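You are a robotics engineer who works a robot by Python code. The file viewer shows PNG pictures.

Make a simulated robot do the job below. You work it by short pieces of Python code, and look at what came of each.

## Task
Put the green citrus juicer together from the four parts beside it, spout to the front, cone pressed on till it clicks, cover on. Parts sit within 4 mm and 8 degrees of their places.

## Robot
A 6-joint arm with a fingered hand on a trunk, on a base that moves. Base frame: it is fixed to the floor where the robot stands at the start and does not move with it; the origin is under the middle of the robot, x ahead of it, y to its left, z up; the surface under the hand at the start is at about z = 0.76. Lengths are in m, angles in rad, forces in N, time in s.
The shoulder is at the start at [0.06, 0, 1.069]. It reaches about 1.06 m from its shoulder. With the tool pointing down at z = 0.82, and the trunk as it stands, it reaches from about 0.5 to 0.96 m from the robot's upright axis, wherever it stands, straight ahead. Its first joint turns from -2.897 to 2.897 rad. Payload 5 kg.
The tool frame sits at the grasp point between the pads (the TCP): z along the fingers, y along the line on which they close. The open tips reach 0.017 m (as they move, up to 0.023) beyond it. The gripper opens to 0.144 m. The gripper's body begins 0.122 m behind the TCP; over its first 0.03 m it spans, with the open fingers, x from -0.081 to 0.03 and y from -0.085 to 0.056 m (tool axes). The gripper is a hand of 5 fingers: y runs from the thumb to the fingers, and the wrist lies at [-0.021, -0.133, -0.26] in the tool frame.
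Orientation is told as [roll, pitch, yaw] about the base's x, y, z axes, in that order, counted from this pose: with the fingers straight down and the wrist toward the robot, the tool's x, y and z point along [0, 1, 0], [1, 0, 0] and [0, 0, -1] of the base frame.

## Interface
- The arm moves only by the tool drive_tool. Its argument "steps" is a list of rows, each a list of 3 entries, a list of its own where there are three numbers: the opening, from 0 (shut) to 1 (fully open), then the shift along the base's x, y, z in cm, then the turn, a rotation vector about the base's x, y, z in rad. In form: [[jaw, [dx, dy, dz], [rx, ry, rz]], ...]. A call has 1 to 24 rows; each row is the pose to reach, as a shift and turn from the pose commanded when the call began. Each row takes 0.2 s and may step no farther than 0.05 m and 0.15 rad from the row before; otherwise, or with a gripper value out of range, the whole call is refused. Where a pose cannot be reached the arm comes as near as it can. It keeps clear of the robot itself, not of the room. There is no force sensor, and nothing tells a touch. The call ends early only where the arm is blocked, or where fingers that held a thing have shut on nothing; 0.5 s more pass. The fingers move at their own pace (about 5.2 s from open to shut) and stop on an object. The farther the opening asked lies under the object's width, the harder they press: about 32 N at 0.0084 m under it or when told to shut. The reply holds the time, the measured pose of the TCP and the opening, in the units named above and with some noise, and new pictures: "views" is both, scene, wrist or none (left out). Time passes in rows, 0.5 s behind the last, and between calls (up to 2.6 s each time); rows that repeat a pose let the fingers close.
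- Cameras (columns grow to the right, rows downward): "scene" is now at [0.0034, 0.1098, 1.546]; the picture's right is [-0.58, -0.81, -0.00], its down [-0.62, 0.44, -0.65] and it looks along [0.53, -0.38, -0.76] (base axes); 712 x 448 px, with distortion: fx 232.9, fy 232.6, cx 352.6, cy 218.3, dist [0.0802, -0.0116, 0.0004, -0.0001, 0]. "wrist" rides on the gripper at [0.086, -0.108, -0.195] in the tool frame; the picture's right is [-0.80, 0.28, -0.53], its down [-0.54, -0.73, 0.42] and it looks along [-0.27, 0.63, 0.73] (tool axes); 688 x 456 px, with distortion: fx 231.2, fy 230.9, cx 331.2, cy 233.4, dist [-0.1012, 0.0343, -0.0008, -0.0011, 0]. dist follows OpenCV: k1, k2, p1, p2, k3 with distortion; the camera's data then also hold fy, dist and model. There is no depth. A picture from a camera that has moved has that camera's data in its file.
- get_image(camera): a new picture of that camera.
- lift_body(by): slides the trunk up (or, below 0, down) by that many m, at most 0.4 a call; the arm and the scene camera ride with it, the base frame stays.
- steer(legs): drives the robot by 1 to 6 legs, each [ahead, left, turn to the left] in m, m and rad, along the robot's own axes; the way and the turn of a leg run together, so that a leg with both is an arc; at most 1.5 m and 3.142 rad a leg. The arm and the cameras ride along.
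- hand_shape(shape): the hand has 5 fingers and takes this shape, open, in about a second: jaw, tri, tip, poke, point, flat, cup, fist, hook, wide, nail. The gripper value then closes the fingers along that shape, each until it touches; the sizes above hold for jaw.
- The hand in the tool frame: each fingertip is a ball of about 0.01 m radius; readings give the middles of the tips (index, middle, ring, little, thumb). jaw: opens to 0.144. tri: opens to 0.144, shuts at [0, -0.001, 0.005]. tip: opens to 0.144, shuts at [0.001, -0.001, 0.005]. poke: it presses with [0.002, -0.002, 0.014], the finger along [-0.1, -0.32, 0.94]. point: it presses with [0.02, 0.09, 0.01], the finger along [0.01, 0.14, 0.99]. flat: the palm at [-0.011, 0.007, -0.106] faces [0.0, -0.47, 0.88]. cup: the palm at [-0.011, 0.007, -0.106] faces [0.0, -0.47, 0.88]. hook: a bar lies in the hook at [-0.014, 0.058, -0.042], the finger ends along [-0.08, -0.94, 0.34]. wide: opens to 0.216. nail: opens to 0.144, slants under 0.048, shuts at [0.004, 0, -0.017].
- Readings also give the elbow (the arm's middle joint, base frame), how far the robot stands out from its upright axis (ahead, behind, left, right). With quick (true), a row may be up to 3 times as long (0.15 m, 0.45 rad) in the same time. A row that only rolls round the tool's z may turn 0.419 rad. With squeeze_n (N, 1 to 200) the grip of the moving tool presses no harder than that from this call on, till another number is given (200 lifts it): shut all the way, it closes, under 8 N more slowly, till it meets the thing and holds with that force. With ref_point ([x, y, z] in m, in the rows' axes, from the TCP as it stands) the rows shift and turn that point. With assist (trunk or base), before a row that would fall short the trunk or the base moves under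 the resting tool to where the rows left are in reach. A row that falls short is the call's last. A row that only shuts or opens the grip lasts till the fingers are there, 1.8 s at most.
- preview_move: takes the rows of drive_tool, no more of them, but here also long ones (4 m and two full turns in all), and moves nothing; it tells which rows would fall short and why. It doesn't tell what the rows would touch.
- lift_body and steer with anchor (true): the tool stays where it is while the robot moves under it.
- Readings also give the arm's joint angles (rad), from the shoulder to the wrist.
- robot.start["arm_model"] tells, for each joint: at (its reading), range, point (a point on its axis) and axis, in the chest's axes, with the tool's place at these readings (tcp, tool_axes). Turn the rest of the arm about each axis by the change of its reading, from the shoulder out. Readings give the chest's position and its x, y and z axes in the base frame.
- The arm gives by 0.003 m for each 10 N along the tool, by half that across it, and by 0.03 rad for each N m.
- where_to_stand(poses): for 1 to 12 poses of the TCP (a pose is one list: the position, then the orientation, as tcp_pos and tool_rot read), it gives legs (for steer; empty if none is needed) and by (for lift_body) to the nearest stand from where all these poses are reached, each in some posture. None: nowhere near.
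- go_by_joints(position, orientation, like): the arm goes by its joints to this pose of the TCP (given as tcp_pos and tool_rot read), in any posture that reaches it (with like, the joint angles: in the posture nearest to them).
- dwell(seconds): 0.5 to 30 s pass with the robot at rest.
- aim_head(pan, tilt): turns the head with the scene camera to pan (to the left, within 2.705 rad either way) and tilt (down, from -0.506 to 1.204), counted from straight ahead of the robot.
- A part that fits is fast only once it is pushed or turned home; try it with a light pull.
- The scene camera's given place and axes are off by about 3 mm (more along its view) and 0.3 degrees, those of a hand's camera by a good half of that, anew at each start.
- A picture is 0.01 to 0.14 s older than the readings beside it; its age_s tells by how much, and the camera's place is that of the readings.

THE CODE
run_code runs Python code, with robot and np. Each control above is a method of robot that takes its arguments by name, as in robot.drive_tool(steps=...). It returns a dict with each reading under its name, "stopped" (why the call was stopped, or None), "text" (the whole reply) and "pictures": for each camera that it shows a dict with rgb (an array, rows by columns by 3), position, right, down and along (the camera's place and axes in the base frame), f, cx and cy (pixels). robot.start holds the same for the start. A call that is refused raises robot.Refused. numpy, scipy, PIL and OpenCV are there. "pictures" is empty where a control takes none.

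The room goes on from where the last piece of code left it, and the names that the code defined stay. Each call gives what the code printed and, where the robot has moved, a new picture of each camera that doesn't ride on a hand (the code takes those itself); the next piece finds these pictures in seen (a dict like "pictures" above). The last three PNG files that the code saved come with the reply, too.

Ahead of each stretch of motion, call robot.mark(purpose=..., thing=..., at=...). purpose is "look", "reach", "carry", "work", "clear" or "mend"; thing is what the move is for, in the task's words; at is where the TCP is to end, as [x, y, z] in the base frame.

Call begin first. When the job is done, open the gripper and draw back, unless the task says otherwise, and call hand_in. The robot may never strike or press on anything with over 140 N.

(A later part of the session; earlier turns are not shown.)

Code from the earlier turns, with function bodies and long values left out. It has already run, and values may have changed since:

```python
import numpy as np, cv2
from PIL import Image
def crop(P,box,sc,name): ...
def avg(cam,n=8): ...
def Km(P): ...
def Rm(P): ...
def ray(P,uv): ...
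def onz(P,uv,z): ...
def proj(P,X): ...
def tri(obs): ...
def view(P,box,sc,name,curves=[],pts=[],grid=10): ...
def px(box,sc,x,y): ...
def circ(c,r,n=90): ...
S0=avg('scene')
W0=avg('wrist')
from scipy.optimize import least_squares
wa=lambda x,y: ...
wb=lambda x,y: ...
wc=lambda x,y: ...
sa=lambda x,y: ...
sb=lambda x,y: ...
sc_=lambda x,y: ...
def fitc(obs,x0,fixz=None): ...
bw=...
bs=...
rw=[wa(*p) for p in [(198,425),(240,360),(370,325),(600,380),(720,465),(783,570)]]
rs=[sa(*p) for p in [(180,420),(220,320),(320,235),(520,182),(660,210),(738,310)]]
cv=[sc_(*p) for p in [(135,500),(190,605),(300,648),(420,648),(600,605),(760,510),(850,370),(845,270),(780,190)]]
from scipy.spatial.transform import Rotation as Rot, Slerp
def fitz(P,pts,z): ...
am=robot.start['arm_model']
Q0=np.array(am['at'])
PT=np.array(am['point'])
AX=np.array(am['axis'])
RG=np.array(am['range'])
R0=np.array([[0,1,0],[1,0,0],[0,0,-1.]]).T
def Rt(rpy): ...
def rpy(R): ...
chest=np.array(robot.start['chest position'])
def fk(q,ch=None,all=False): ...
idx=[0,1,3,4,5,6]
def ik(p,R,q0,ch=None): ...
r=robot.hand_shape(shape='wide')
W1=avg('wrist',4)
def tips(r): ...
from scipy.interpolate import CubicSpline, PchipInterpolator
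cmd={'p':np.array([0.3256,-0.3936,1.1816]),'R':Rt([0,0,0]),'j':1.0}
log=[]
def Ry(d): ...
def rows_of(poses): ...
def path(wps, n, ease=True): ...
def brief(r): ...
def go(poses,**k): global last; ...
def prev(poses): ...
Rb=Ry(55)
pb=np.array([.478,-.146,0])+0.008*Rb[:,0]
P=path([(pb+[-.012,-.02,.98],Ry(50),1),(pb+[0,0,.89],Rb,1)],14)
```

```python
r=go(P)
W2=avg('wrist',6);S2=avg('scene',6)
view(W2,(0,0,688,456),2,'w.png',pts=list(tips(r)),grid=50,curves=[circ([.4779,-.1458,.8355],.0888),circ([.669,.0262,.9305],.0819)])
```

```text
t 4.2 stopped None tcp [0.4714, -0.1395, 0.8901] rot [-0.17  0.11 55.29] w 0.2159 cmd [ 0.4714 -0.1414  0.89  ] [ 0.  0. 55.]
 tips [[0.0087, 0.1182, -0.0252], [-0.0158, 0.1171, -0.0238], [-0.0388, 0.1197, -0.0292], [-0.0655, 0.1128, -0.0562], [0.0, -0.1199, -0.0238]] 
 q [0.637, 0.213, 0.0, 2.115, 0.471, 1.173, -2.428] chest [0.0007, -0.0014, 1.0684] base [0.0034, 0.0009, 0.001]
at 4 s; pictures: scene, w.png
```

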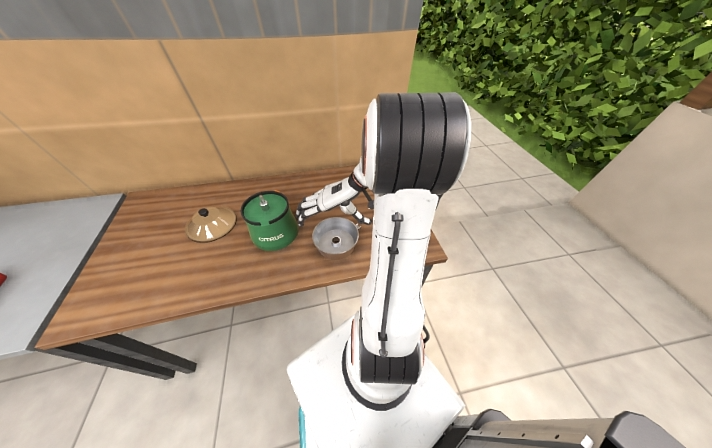

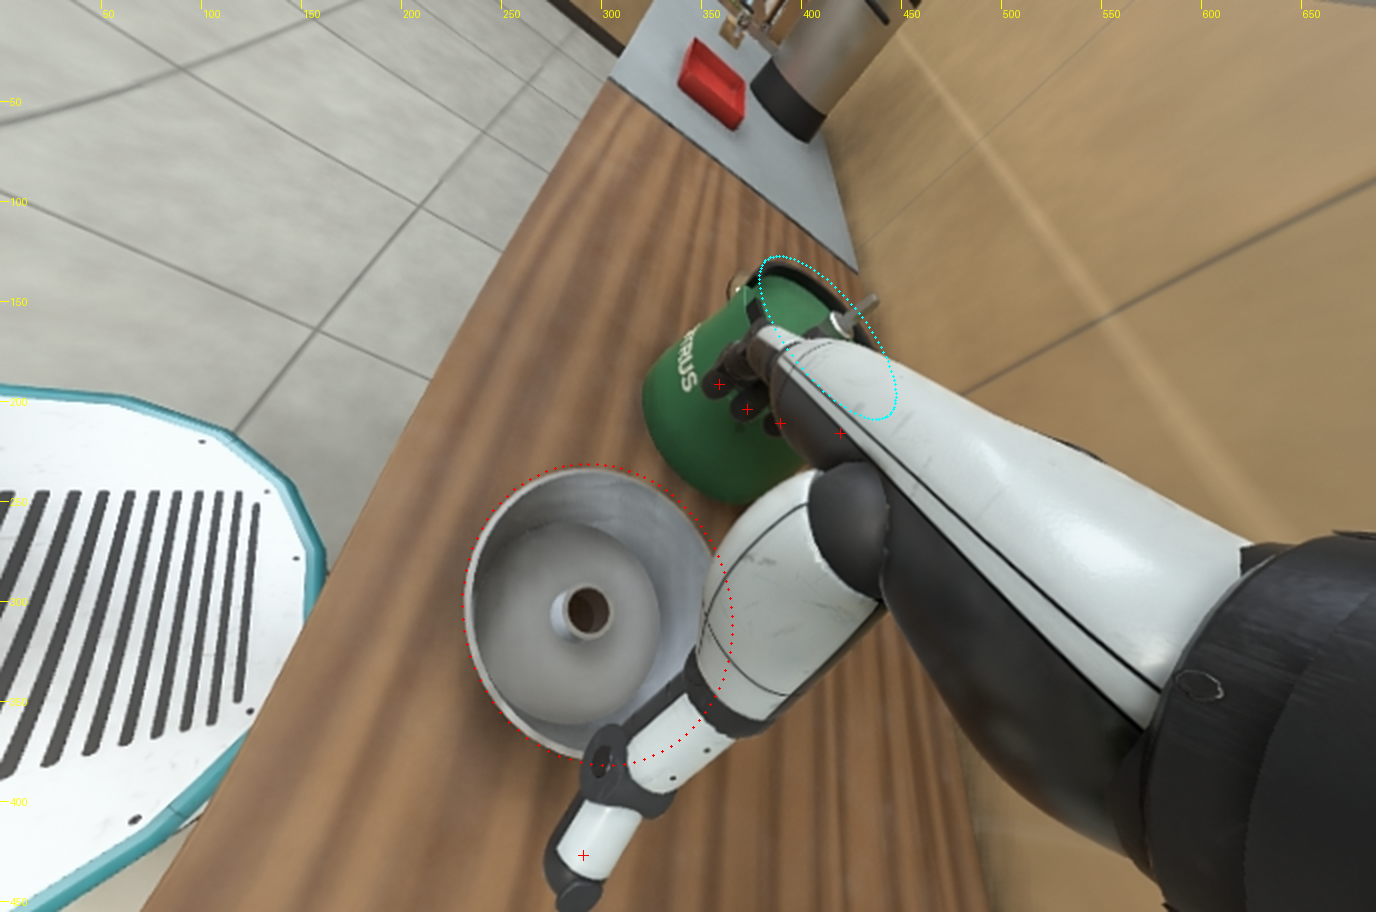

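```python
view(W2,(220,220,380,390),7,'a.png');view(W2,(355,115,455,185),12,'b.png');view(S2,(230,160,400,280),7,'c.png',pts=list(tips(r)))
```

```text
at 4 s; pictures: a.png, b.png, c.png
```

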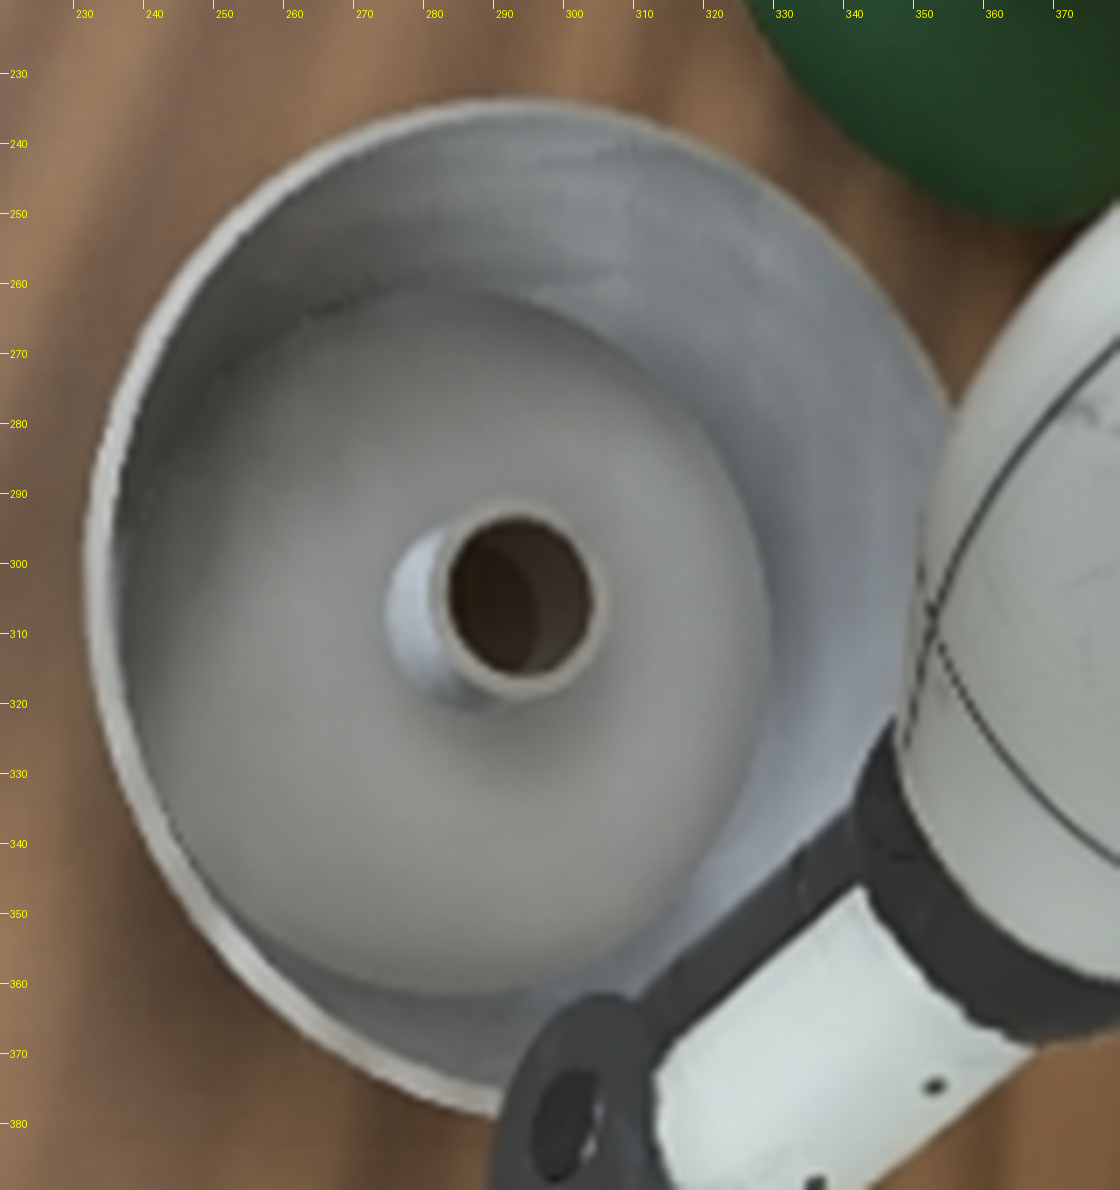

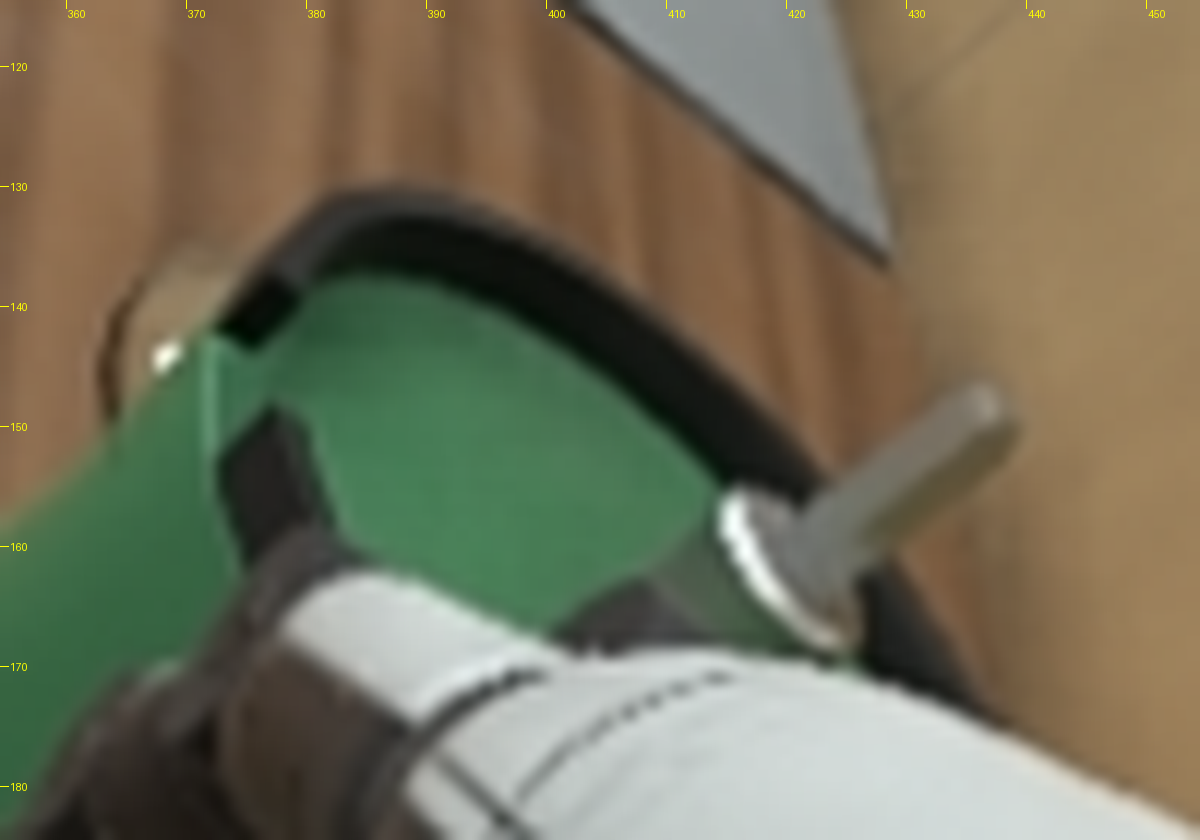

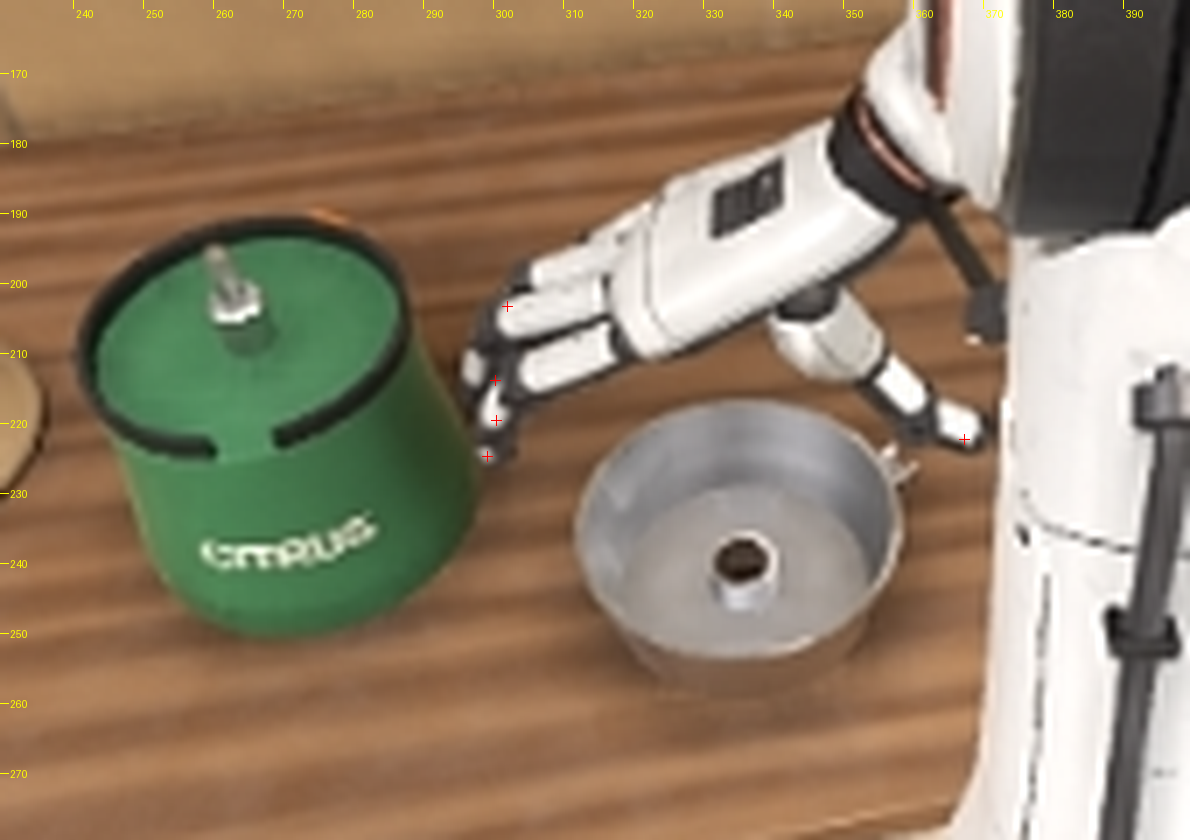

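```python
w2a=lambda x,y:px((220,220),7,x,y); w2b=lambda x,y:px((355,115),12,x,y)
CAL={'w':np.zeros(6),'s':np.zeros(6)}
def kind(P): return 'w' if P['rgb'].shape[1]==688 else 's'
def cal(P,c=None):
    c=CAL[kind(P)] if c is None else c
    M=Rm(P); M2=Rot.from_rotvec(c[3:]).as_matrix()@M
    Q=dict(P); Q['position']=np.array(P['position'])+M.T@c[:3]; Q['right'],Q['down'],Q['along']=M2; return Q
def und(P,pts): return cv2.undistortPointsIter(np.array([pts],float),Km(P),np.array(P['dist'],float),None,None,(3,100,1e-10)).reshape(-1,2)
def cres(P,pts,c,r,n=np.array([0,0,1.])):
    # pixel (Sampson) distance from the picture of a circle
    M=Rm(P); cc=M@(np.array(c)-P['position']); nn=M@n; d=nn@cc
    C=d*d*np.eye(3)-d*(np.outer(cc,nn)+np.outer(nn,cc))+(cc@cc-r*r)*np.outer(nn,nn)
    x=np.c_[und(P,pts),np.ones(len(pts))]; g=x@C
    return (g*x).sum(1)/(2*np.linalg.norm(g[:,:2],axis=1))*P['f']
PTS={'tip':[(W0,wa(519,322)),(S0,sa(396,205)),(W2,w2b(992,405))],
 'shoulder':[(W0,wa(516,433)),(S0,sa(435,300)),(W2,w2b(797,568))],
 'hole':[(W0,wb(575,505)),(S0,sb(501,490)),(W2,w2a(521,595))],
 'knob':[(W0,wa(389,131)),(S0,sc_(392,232))],
 'nL':[(W0,wa(192,480)),(S0,sa(395,572)),(W2,w2b(260,312))]}
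CIR={'rim':[(W0,bw),(S0,bs),(W2,[w2a(*p) for p in [(83,570),(110,400),(200,232),(340,131),(510,96),(680,128),(830,230),(940,385),(100,720),(175,900),(290,1033),(440,1108)]])],
 'floor':[(W0,[wb(*p) for p in [(300,410),(440,315),(570,305),(700,335),(820,420),(868,540)]]),(S0,[sb(*p) for p in [(290,460),(380,370),(510,338),(650,375),(745,490)]]),(W2,[w2a(*p) for p in [(310,322),(450,287),(600,335),(720,460),(772,640),(740,805),(620,945),(460,995),(300,958)]])],
 'deck':[(W0,rw),(S0,rs),(W2,[w2b(*p) for p in [(310,290),(380,271),(500,305),(620,385),(715,480)]])]}
EST={'rim':np.array([.478,-.146,.835,.088]),'floor':np.array([.478,-.146,.78,.068]),'deck':np.array([.669,.026,.92,.075])}
def ba():
    for k in PTS: EST[k]=tri(PTS[k])[0]
    pics=[]
    for o in list(PTS.values())+list(CIR.values()):
        for P,_ in o:
            if id(P) not in [id(p) for p in pics]: pics.append(P)
    x0=np.concatenate([CAL['w'],CAL['s'],np.zeros(6*len(pics))]+[EST[k] for k in PTS]+[EST[k] for k in CIR])
    def res(x,pr=False):
        C={'w':x[:6],'s':x[6:12]}; i=12; PP={}
        r=[x[:6]/np.array([.0012,.0012,.002,.003,.003,.003]),x[6:12]/np.array([.003,.003,.004,.005,.005,.005])]
        for P in pics:
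            PP[id(P)]=cal(P,C[kind(P)]+x[i:i+6]); r.append(x[i:i+6]/np.array([.0003]*3+[.001]*3)); i+=6
        for k,o in PTS.items():
            e=[proj(PP[id(P)],x[i:i+3])[0]-uv for P,uv in o]; r+= [a/.2 for a in e]
            if pr: EST[k]=x[i:i+3].copy(); print(k,EST[k],np.round(e,2).tolist())
            i+=3
        for k,o in CIR.items():
            e=[cres(PP[id(P)],pts,x[i:i+3],x[i+3]) for P,pts in o]; r+=[a/.4 for a in e]
            if pr: EST[k]=x[i:i+4].copy(); print(k,EST[k],[round(float(np.sqrt(np.mean(a**2))),2) for a in e])
            i+=4
        return np.concatenate(r)
    s=least_squares(res,x0,x_scale=.001); res(s.x,True); CAL['w']=s.x[:6];CAL['s']=s.x[6:12]; print(CAL)
ba()
print('hole r',fitz(cal(W2),[w2a(*p) for p in [(447,595),(470,535),(520,514),(575,542),(595,600),(572,657),(522,677),(468,650)]],EST['hole'][2]))
```

```text
tip [0.6753 0.0304 0.974 ] [[-0.13, 0.32], [-0.29, 0.38], [0.34, -0.01]]
shoulder [0.674  0.0287 0.9408] [[-0.02, -0.2], [0.13, -0.18], [-0.14, 0.08]]
hole [ 0.4812 -0.1461  0.7894] [[0.08, -0.07], [0.14, 0.09], [-0.01, -0.04]]
knob [0.8677 0.2248 0.845 ] [[-0.05, 0.06], [-0.04, -0.1]]
nL [0.6075 0.0723 0.9179] [[0.01, -0.26], [0.16, -0.03], [-0.12, 0.1]]
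rim [ 0.4817 -0.1459  0.8269  0.09  ] [0.24, 0.14, 0.45]
floor [ 0.4818 -0.1467  0.7676  0.071 ] [0.36, 0.2, 0.27]
deck [0.674  0.0282 0.9136 0.0756] [0.17, 0.08, 0.27]
{'w': array([ 0.0001,  0.0003, -0.0008,  0.001 , -0.0039,  0.0014]), 's': array([-0.0001,  0.0022, -0.0015,  0.0005,  0.001 ,  0.0043])}
hole r (array([ 0.4815, -0.1459,  0.7894,  0.0157]), np.float64(7.121596894002385e-05))
at 4 s; pictures: none, as the robot has not moved
```

```python
Rs=Rt([0,0,0]); ps=np.array([0.3256,-0.3936,1.1816])
MC_t=Rs.T@(W0['position']-ps); MC_R=Rm(W0)@Rs
def toolof(P):
    R=Rm(P).T@MC_R; return P['position']-R@MC_t,R
print(MC_t,toolof(W2)[0],np.degrees(rpy(toolof(W2)[1])))
pb=np.array([.4815,-.1465,0])+0.008*Rb[:,0]
robot.mark(purpose='reach',thing='bowl with spout',at=list(pb+[0,0,.812]))
P=path([(pb+[0,0,.812],Rb,.93)],6)
P+=[(P[-1][0],Rb,.7)]*2
r=go(P,squeeze_n=18)
W3=avg('wrist',6);S3=avg('scene',6)
view(cal(W3),(130,130,480,456),4,'w.png',pts=list(tips(r)),grid=50,curves=[circ(EST['rim'][:3],EST['rim'][3]),circ(EST['hole'],.0157,24)])
view(cal(S3),(280,180,400,280),9,'s.png',pts=list(tips(r)))
```

```text
[ 0.0854 -0.1086 -0.1946] [ 0.4711 -0.1397  0.8902] [-0.2027  0.1751 55.1987]
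t 11.1 stopped None tcp [0.4783, -0.1369, 0.8206] rot [ 0.   -3.27 55.  ] w 0.163 cmd [ 0.4749 -0.1419  0.812 ] [ 0.  0. 55.]
 tips [[0.0092, 0.0973, -0.005], [-0.0159, 0.0917, -0.0006], [-0.0392, 0.0883, -0.0028], [-0.0607, 0.0857, -0.0302], [0.0006, -0.0678, 0.0031]] 
 q [0.658, 0.387, 0.0, 2.124, 0.646, 1.087, -2.609] chest [0.0002, -0.001, 1.0684] base [0.0034, 0.0009, 0.001]
at 13 s; pictures: scene, w.png, s.png
```

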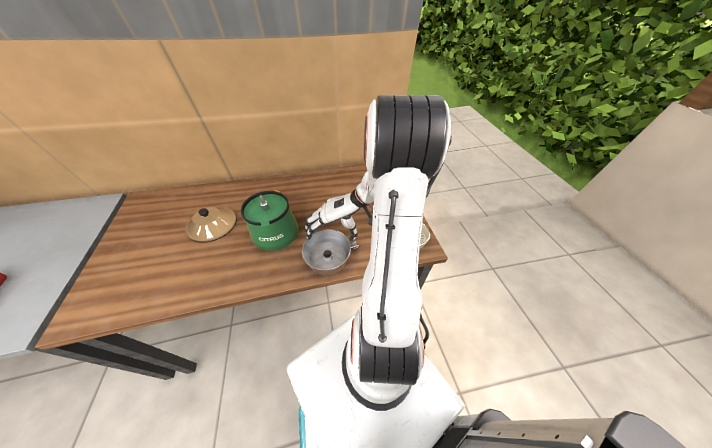

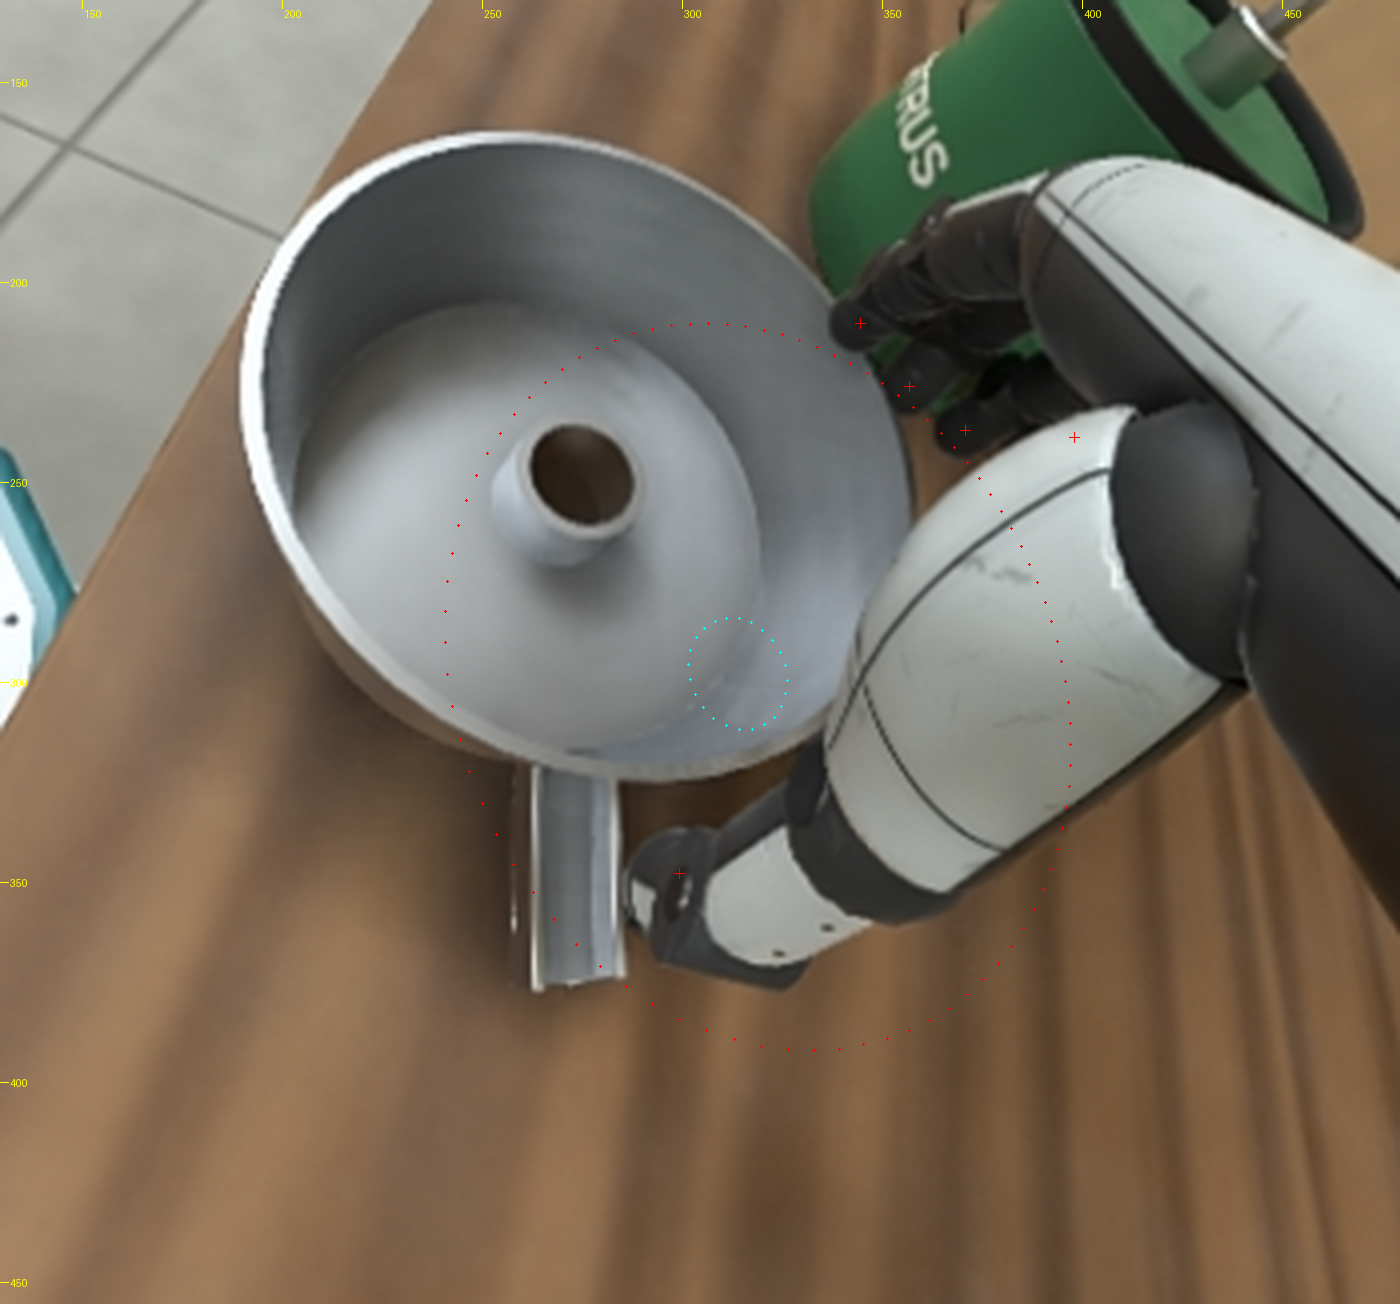

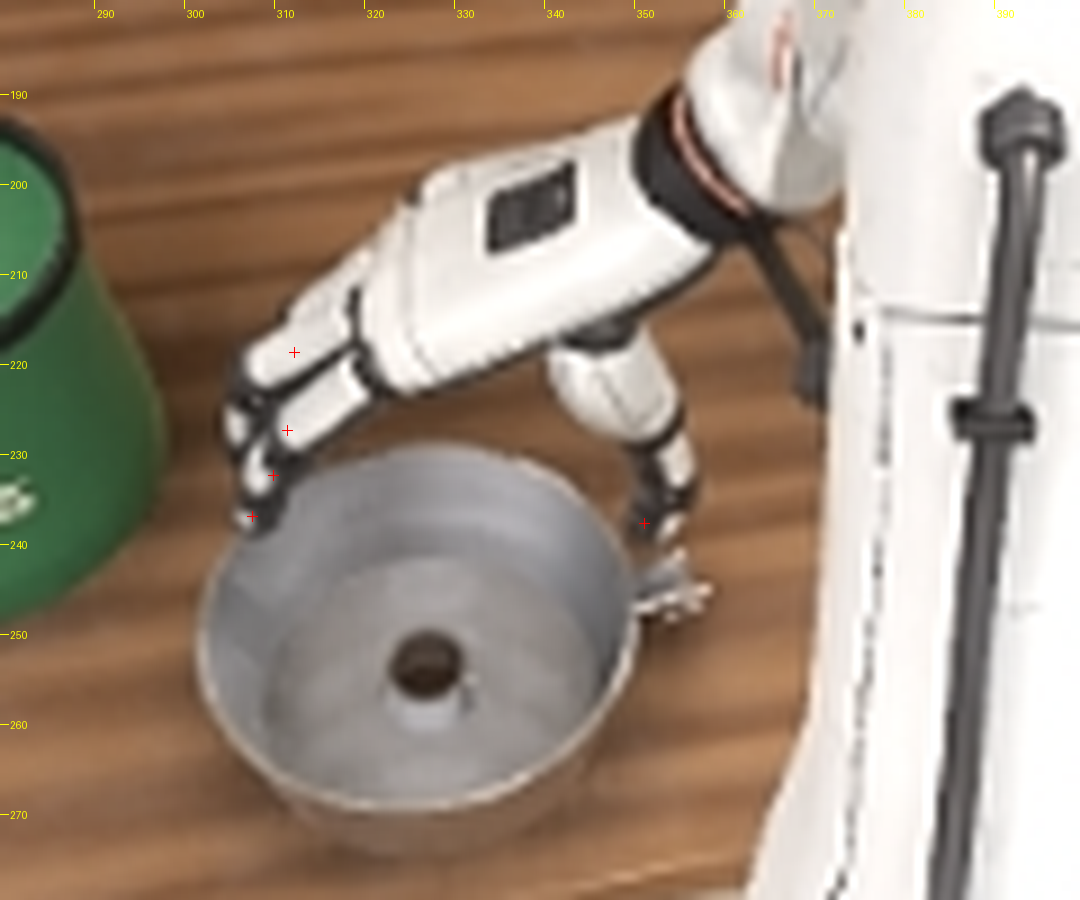

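```python
print(last['text'])
print(toolof(W3)[0],np.degrees(rpy(toolof(W3)[1])))
W4=avg('wrist',6);S4=avg('scene',6)
print(toolof(W4)[0],np.degrees(rpy(toolof(W4)[1])))
print(ik(cmd['p'],cmd['R'],last['joint angles']))
view(cal(W4),(130,130,480,456),4,'w.png',grid=50)
view(cal(S4),(280,200,380,290),11,'s.png')
```

```text
t: 11.1
tcp_pos: [0.4783, -0.1369, 0.8206]
tool_rot: [0.0, -0.057, 0.96]
gripper_width: 0.163
shape: wide
fingertips: [[0.0092, 0.0973, -0.005], [-0.0159, 0.0917, -0.0006], [-0.0392, 0.0883, -0.0028], [-0.0607, 0.0857, -0.0302], [0.0006, -0.0678, 0.0031]]
joint angles: [0.658, 0.387, 0.0, 2.124, 0.646, 1.087, -2.609]
elbow: [0.1921, -0.1056, 1.3813]
joints allow a turn about the tool's z of: [1.047, -0.698]
trunk travel left (down, up): [-0.478, 0.112]
robot x, y, heading: [0.0034, 0.0009, 0.001]
stands out: [0.592, 0.319, 0.319, 0.334]
chest position: [0.0002, -0.001, 1.0684]
chest axes: [[1.0, 0.0, -0.0002], [-0.0001, 1.0, -0.0002], [0.0002, 0.0002, 1.0]]
head pan, tilt: [-0.62, 0.859]
[ 0.4781 -0.1374  0.8208] [-0.0586 -3.3245 55.0675]
[ 0.4781 -0.1374  0.8208] [-0.0574 -3.3108 55.0617]
(array([ 0.6377,  0.3869,  0.    ,  2.1247,  0.6178,  1.0312, -2.5497]), np.float64(1.9722604684234286e-10))
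at 16 s; pictures: w.png, s.png
```

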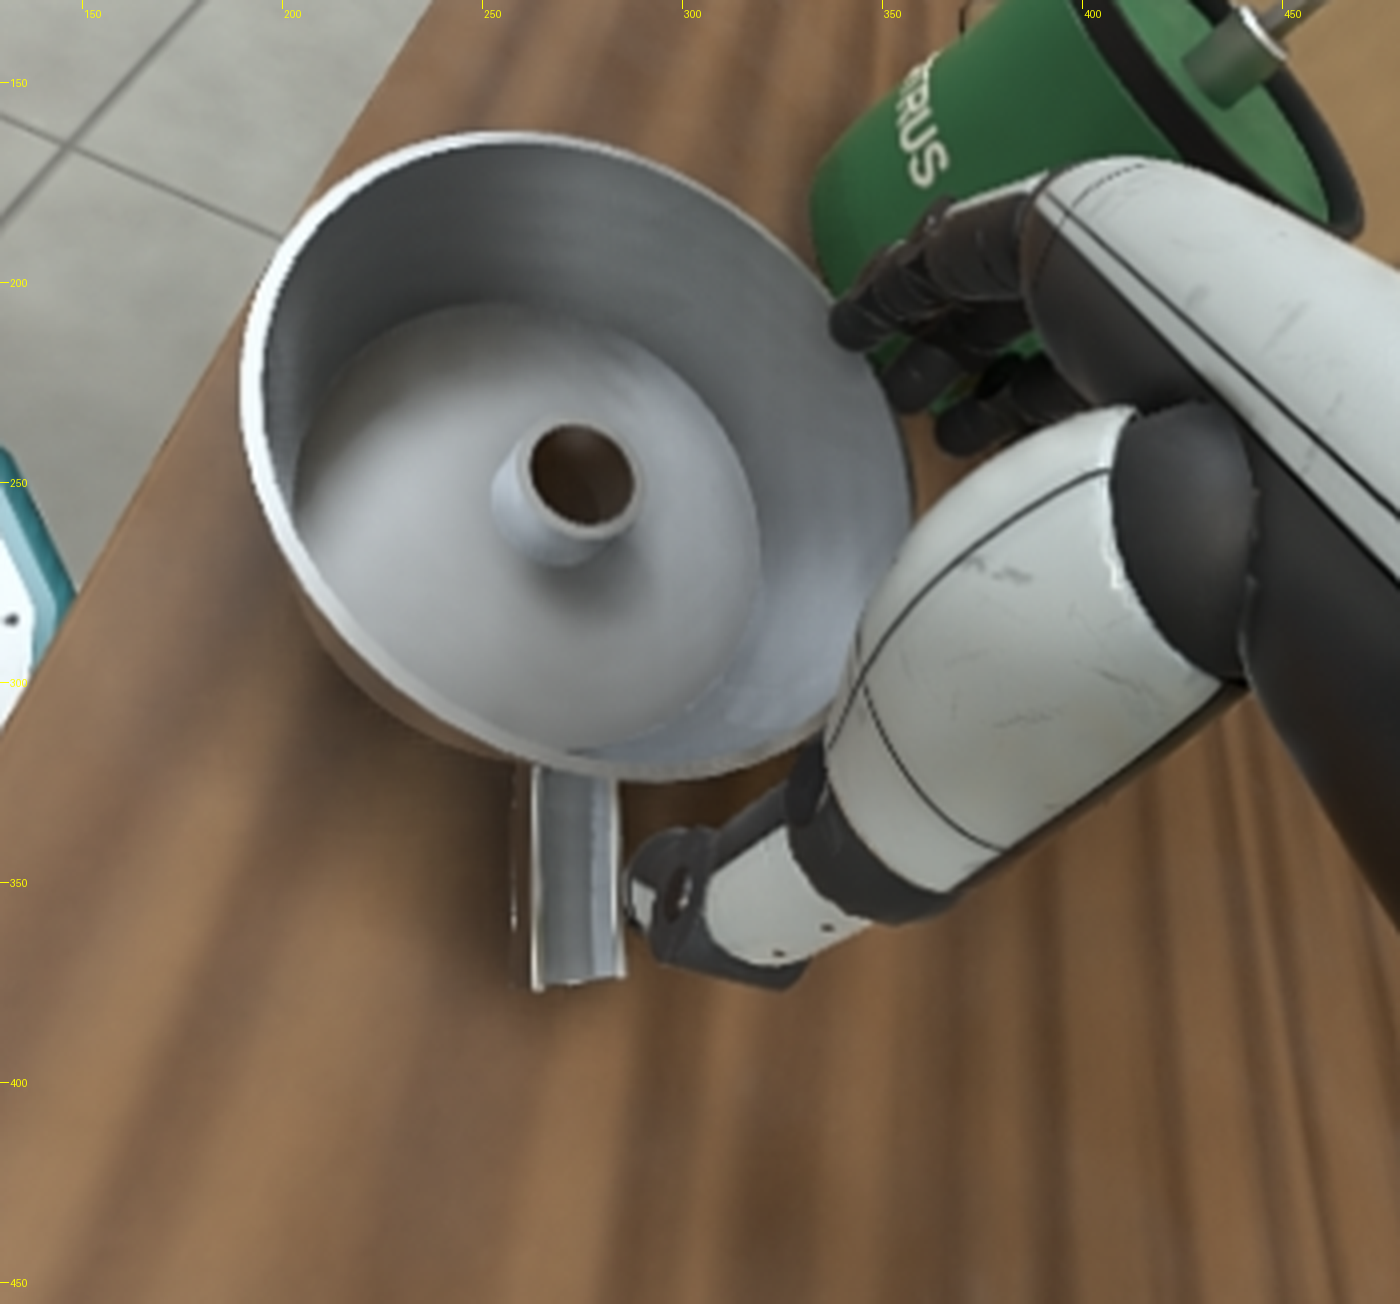

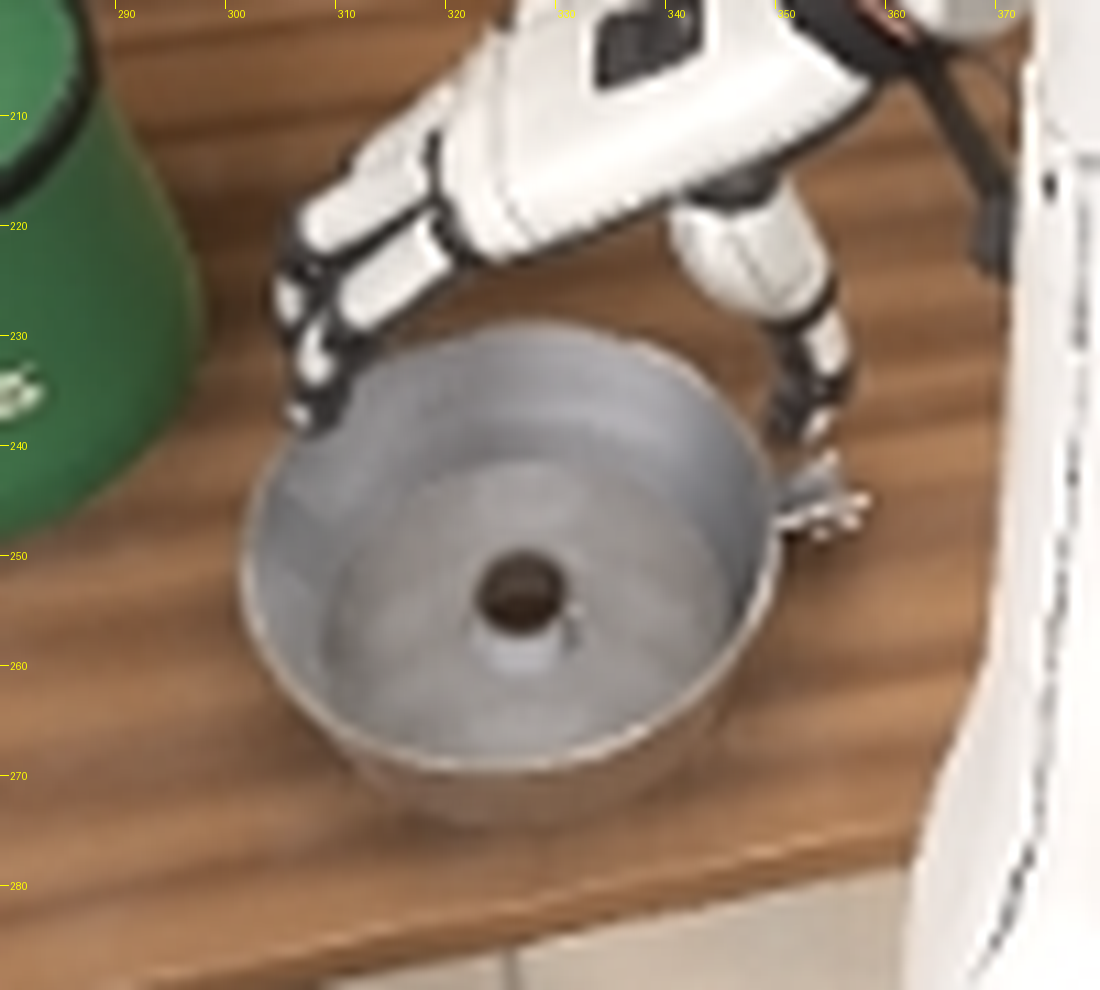

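```python
w4=lambda x,y:px((130,130),4,x,y); s4=lambda x,y:px((280,200),11,x,y)
def nrm(a,b): n=np.array([a,b,1.]); return n/np.linalg.norm(n)
def fitpose(obs,x0):
    # obs: (P,pts,dz,r) circles on one axis
    def res(x):
        n=nrm(x[3],x[4]); return np.concatenate([cres(P,pts,x[:3]+dz*n,r,n) for P,pts,dz,r in obs])
    s=least_squares(res,x0,x_scale=.001); return s.x,np.sqrt(np.mean(s.fun**2))
rim4=[w4(*p) for p in [(238,380),(275,245),(370,162),(500,129),(650,160),(790,255),(885,390),(914,490),(780,750),(650,785),(500,750),(360,660),(270,520)]]
fl4=[w4(*p) for p in [(330,405),(410,330),(510,302),(640,340),(730,440),(762,560),(720,690),(600,748)]]
ho4=[w4(*p) for p in [(529,465),(545,433),(578,423),(618,442),(636,485),(622,517),(588,526),(548,507)]]
rs4=[s4(*p) for p in [(240,570),(270,465),(420,340),(530,320),(660,350),(750,440),(782,540),(745,660),(640,745),(490,773),(350,738),(268,665)]]
x,e=fitpose([(cal(W4),rim4,0,.09),(cal(W4),fl4,-.0593,.071),(cal(W4),ho4,-.0375,.0157),(cal(S4),rs4,0,.09)],[.44,-.09,.827,0,0]);print(x,e)
for t in tips(last): print(t,np.linalg.norm(t[:2]-x[:2]),t[2]-x[2])
for a,b in [(w4(538,990),s4(868,503)),(w4(623,976),s4(830,460))]: print(tri([(cal(W4),a),(cal(S4),b)]))
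view(cal(W4),(0,0,688,456),2,'w.png',grid=50,curves=[circ(x[:3],.09),circ(EST['deck'][:3],.0756)])
view(cal(S4),(230,80,480,330),5,'s.png')
```

```text
[ 0.4464 -0.0845  0.8255 -0.0041  0.0123] 0.8204816495920283
[ 0.5263 -0.0523  0.8311] 0.0861260155651231 0.005592019747252874
[ 0.5438 -0.071   0.8264] 0.09829929148015548 0.0008801384309188309
[ 0.5609 -0.0873  0.8284] 0.1144796667360831 0.0028828704241008474
[ 0.5761 -0.103   0.8556] 0.13099334156093156 0.030090251411494573
[ 0.4391 -0.1919  0.8136] 0.10762795411228074 -0.011900430298725562
(array([ 0.4168, -0.2099,  0.7744]), [array([-1.4 ,  1.41]), array([-0.36, -0.18])])
(array([ 0.4412, -0.2125,  0.7695]), [array([ 0.06, -0.05]), array([0.01, 0.01])])
at 16 s; pictures: w.png, s.png
```

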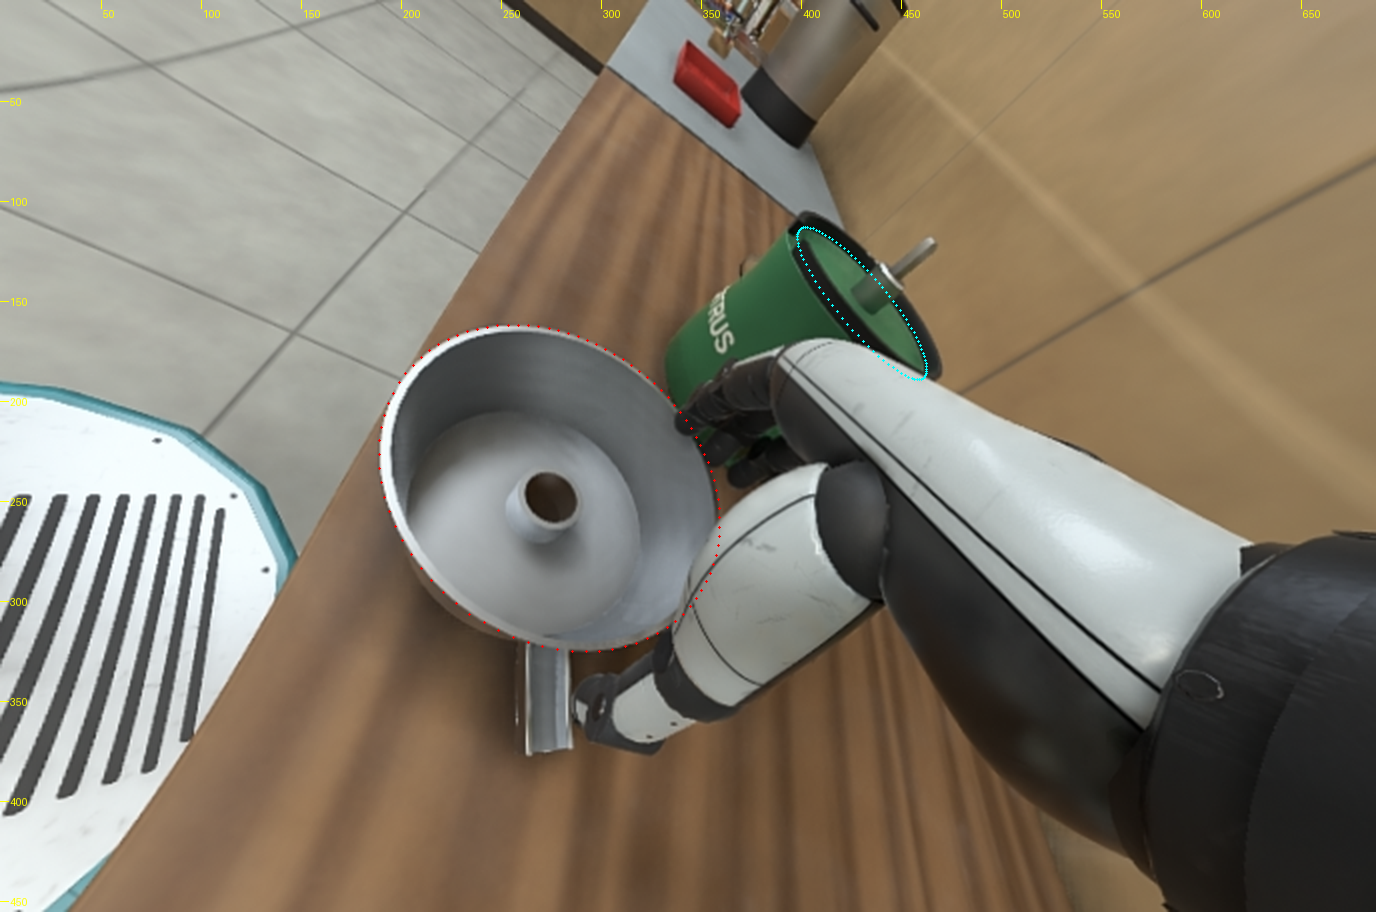

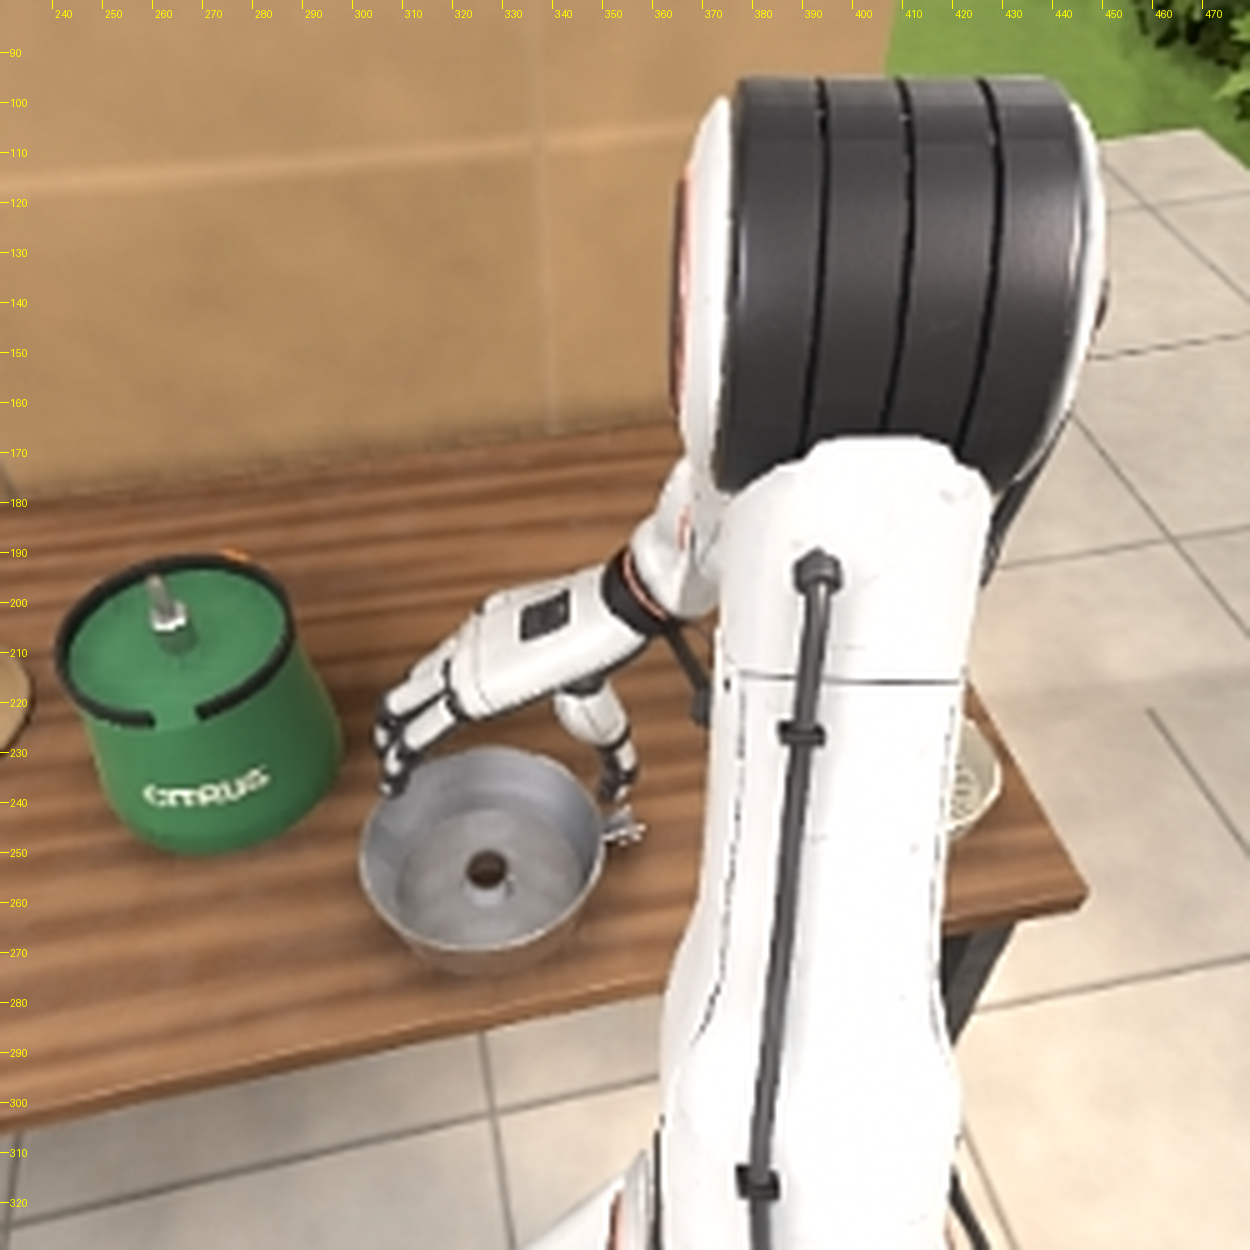

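```python
view(W4,(385,95,485,195),11,'a.png');view(W4,(310,160,420,260),11,'b.png',pts=[proj(cal(W4),t)[0] for t in tips(last)])
CIR['rim4']=[(W4,rim4),(S4,rs4)];EST['rim4']=np.array([.446,-.0845,.825,.09])
h4=np.mean(ho4,0)
PTS['hole4']=[(W4,w4(582.5,474.5)),(S4,s4(521,592))]
ba()
# top views of the table for a check of its height
def topview(P,z,x0,x1,y0,y1,res=.001):
    xs=np.arange(x1,x0,-res);ys=np.arange(y1,y0,-res);X,Y=np.meshgrid(xs,ys,indexing='ij')
    G=np.c_[X.ravel(),Y.ravel(),np.full(X.size,z)];c=(G-P['position'])@Rm(P).T
    a=c[:,0]/c[:,2];b=c[:,1]/c[:,2];r2=a*a+b*b;k1,k2,p1,p2,k3=P['dist'];f=1+k1*r2+k2*r2*r2
    u=P['f']*(a*f+2*p1*a*b+p2*(r2+2*a*a))+P['cx'];v=P['fy']*(b*f+p1*(r2+2*b*b)+2*p2*a*b)+P['cy']
    return cv2.remap(P['rgb'],u.reshape(X.shape).astype(np.float32),v.reshape(X.shape).astype(np.float32),cv2.INTER_CUBIC)
Image.fromarray(np.vstack([topview(cal(P),.762,.25,.65,-.5,.6) for P in [W0,W2,W4,S0]])).save('c.png')
```

```text
tip [0.6739 0.0299 0.9752] [[-0.12, 0.32], [-0.29, 0.38], [0.33, -0.01]]
shoulder [0.6726 0.0282 0.942 ] [[-0.02, -0.2], [0.13, -0.19], [-0.15, 0.08]]
hole [ 0.4809 -0.1465  0.7902] [[0.07, -0.07], [0.12, 0.08], [-0.02, -0.04]]
knob [0.8655 0.2236 0.8466] [[-0.05, 0.07], [-0.04, -0.1]]
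nL [0.6063 0.0717 0.919 ] [[0.02, -0.28], [0.18, -0.01], [-0.12, 0.11]]
hole4 [ 0.4456 -0.0855  0.7885] [[0.05, -0.01], [0.1, 0.14]]
rim [ 0.4812 -0.1463  0.8278  0.0899] [0.23, 0.14, 0.43]
floor [ 0.4815 -0.1471  0.7685  0.0709] [0.36, 0.19, 0.27]
deck [0.6726 0.0276 0.915  0.0754] [0.18, 0.09, 0.25]
rim4 [ 0.445  -0.0852  0.8269  0.0892] [0.56, 0.31]
{'w': array([-0.0003,  0.0004, -0.0017,  0.0003, -0.0056,  0.003 ]), 's': array([-0.0004,  0.0021, -0.0011,  0.0007,  0.0002,  0.0047])}
at 16 s; pictures: a.png, b.png, c.png
```

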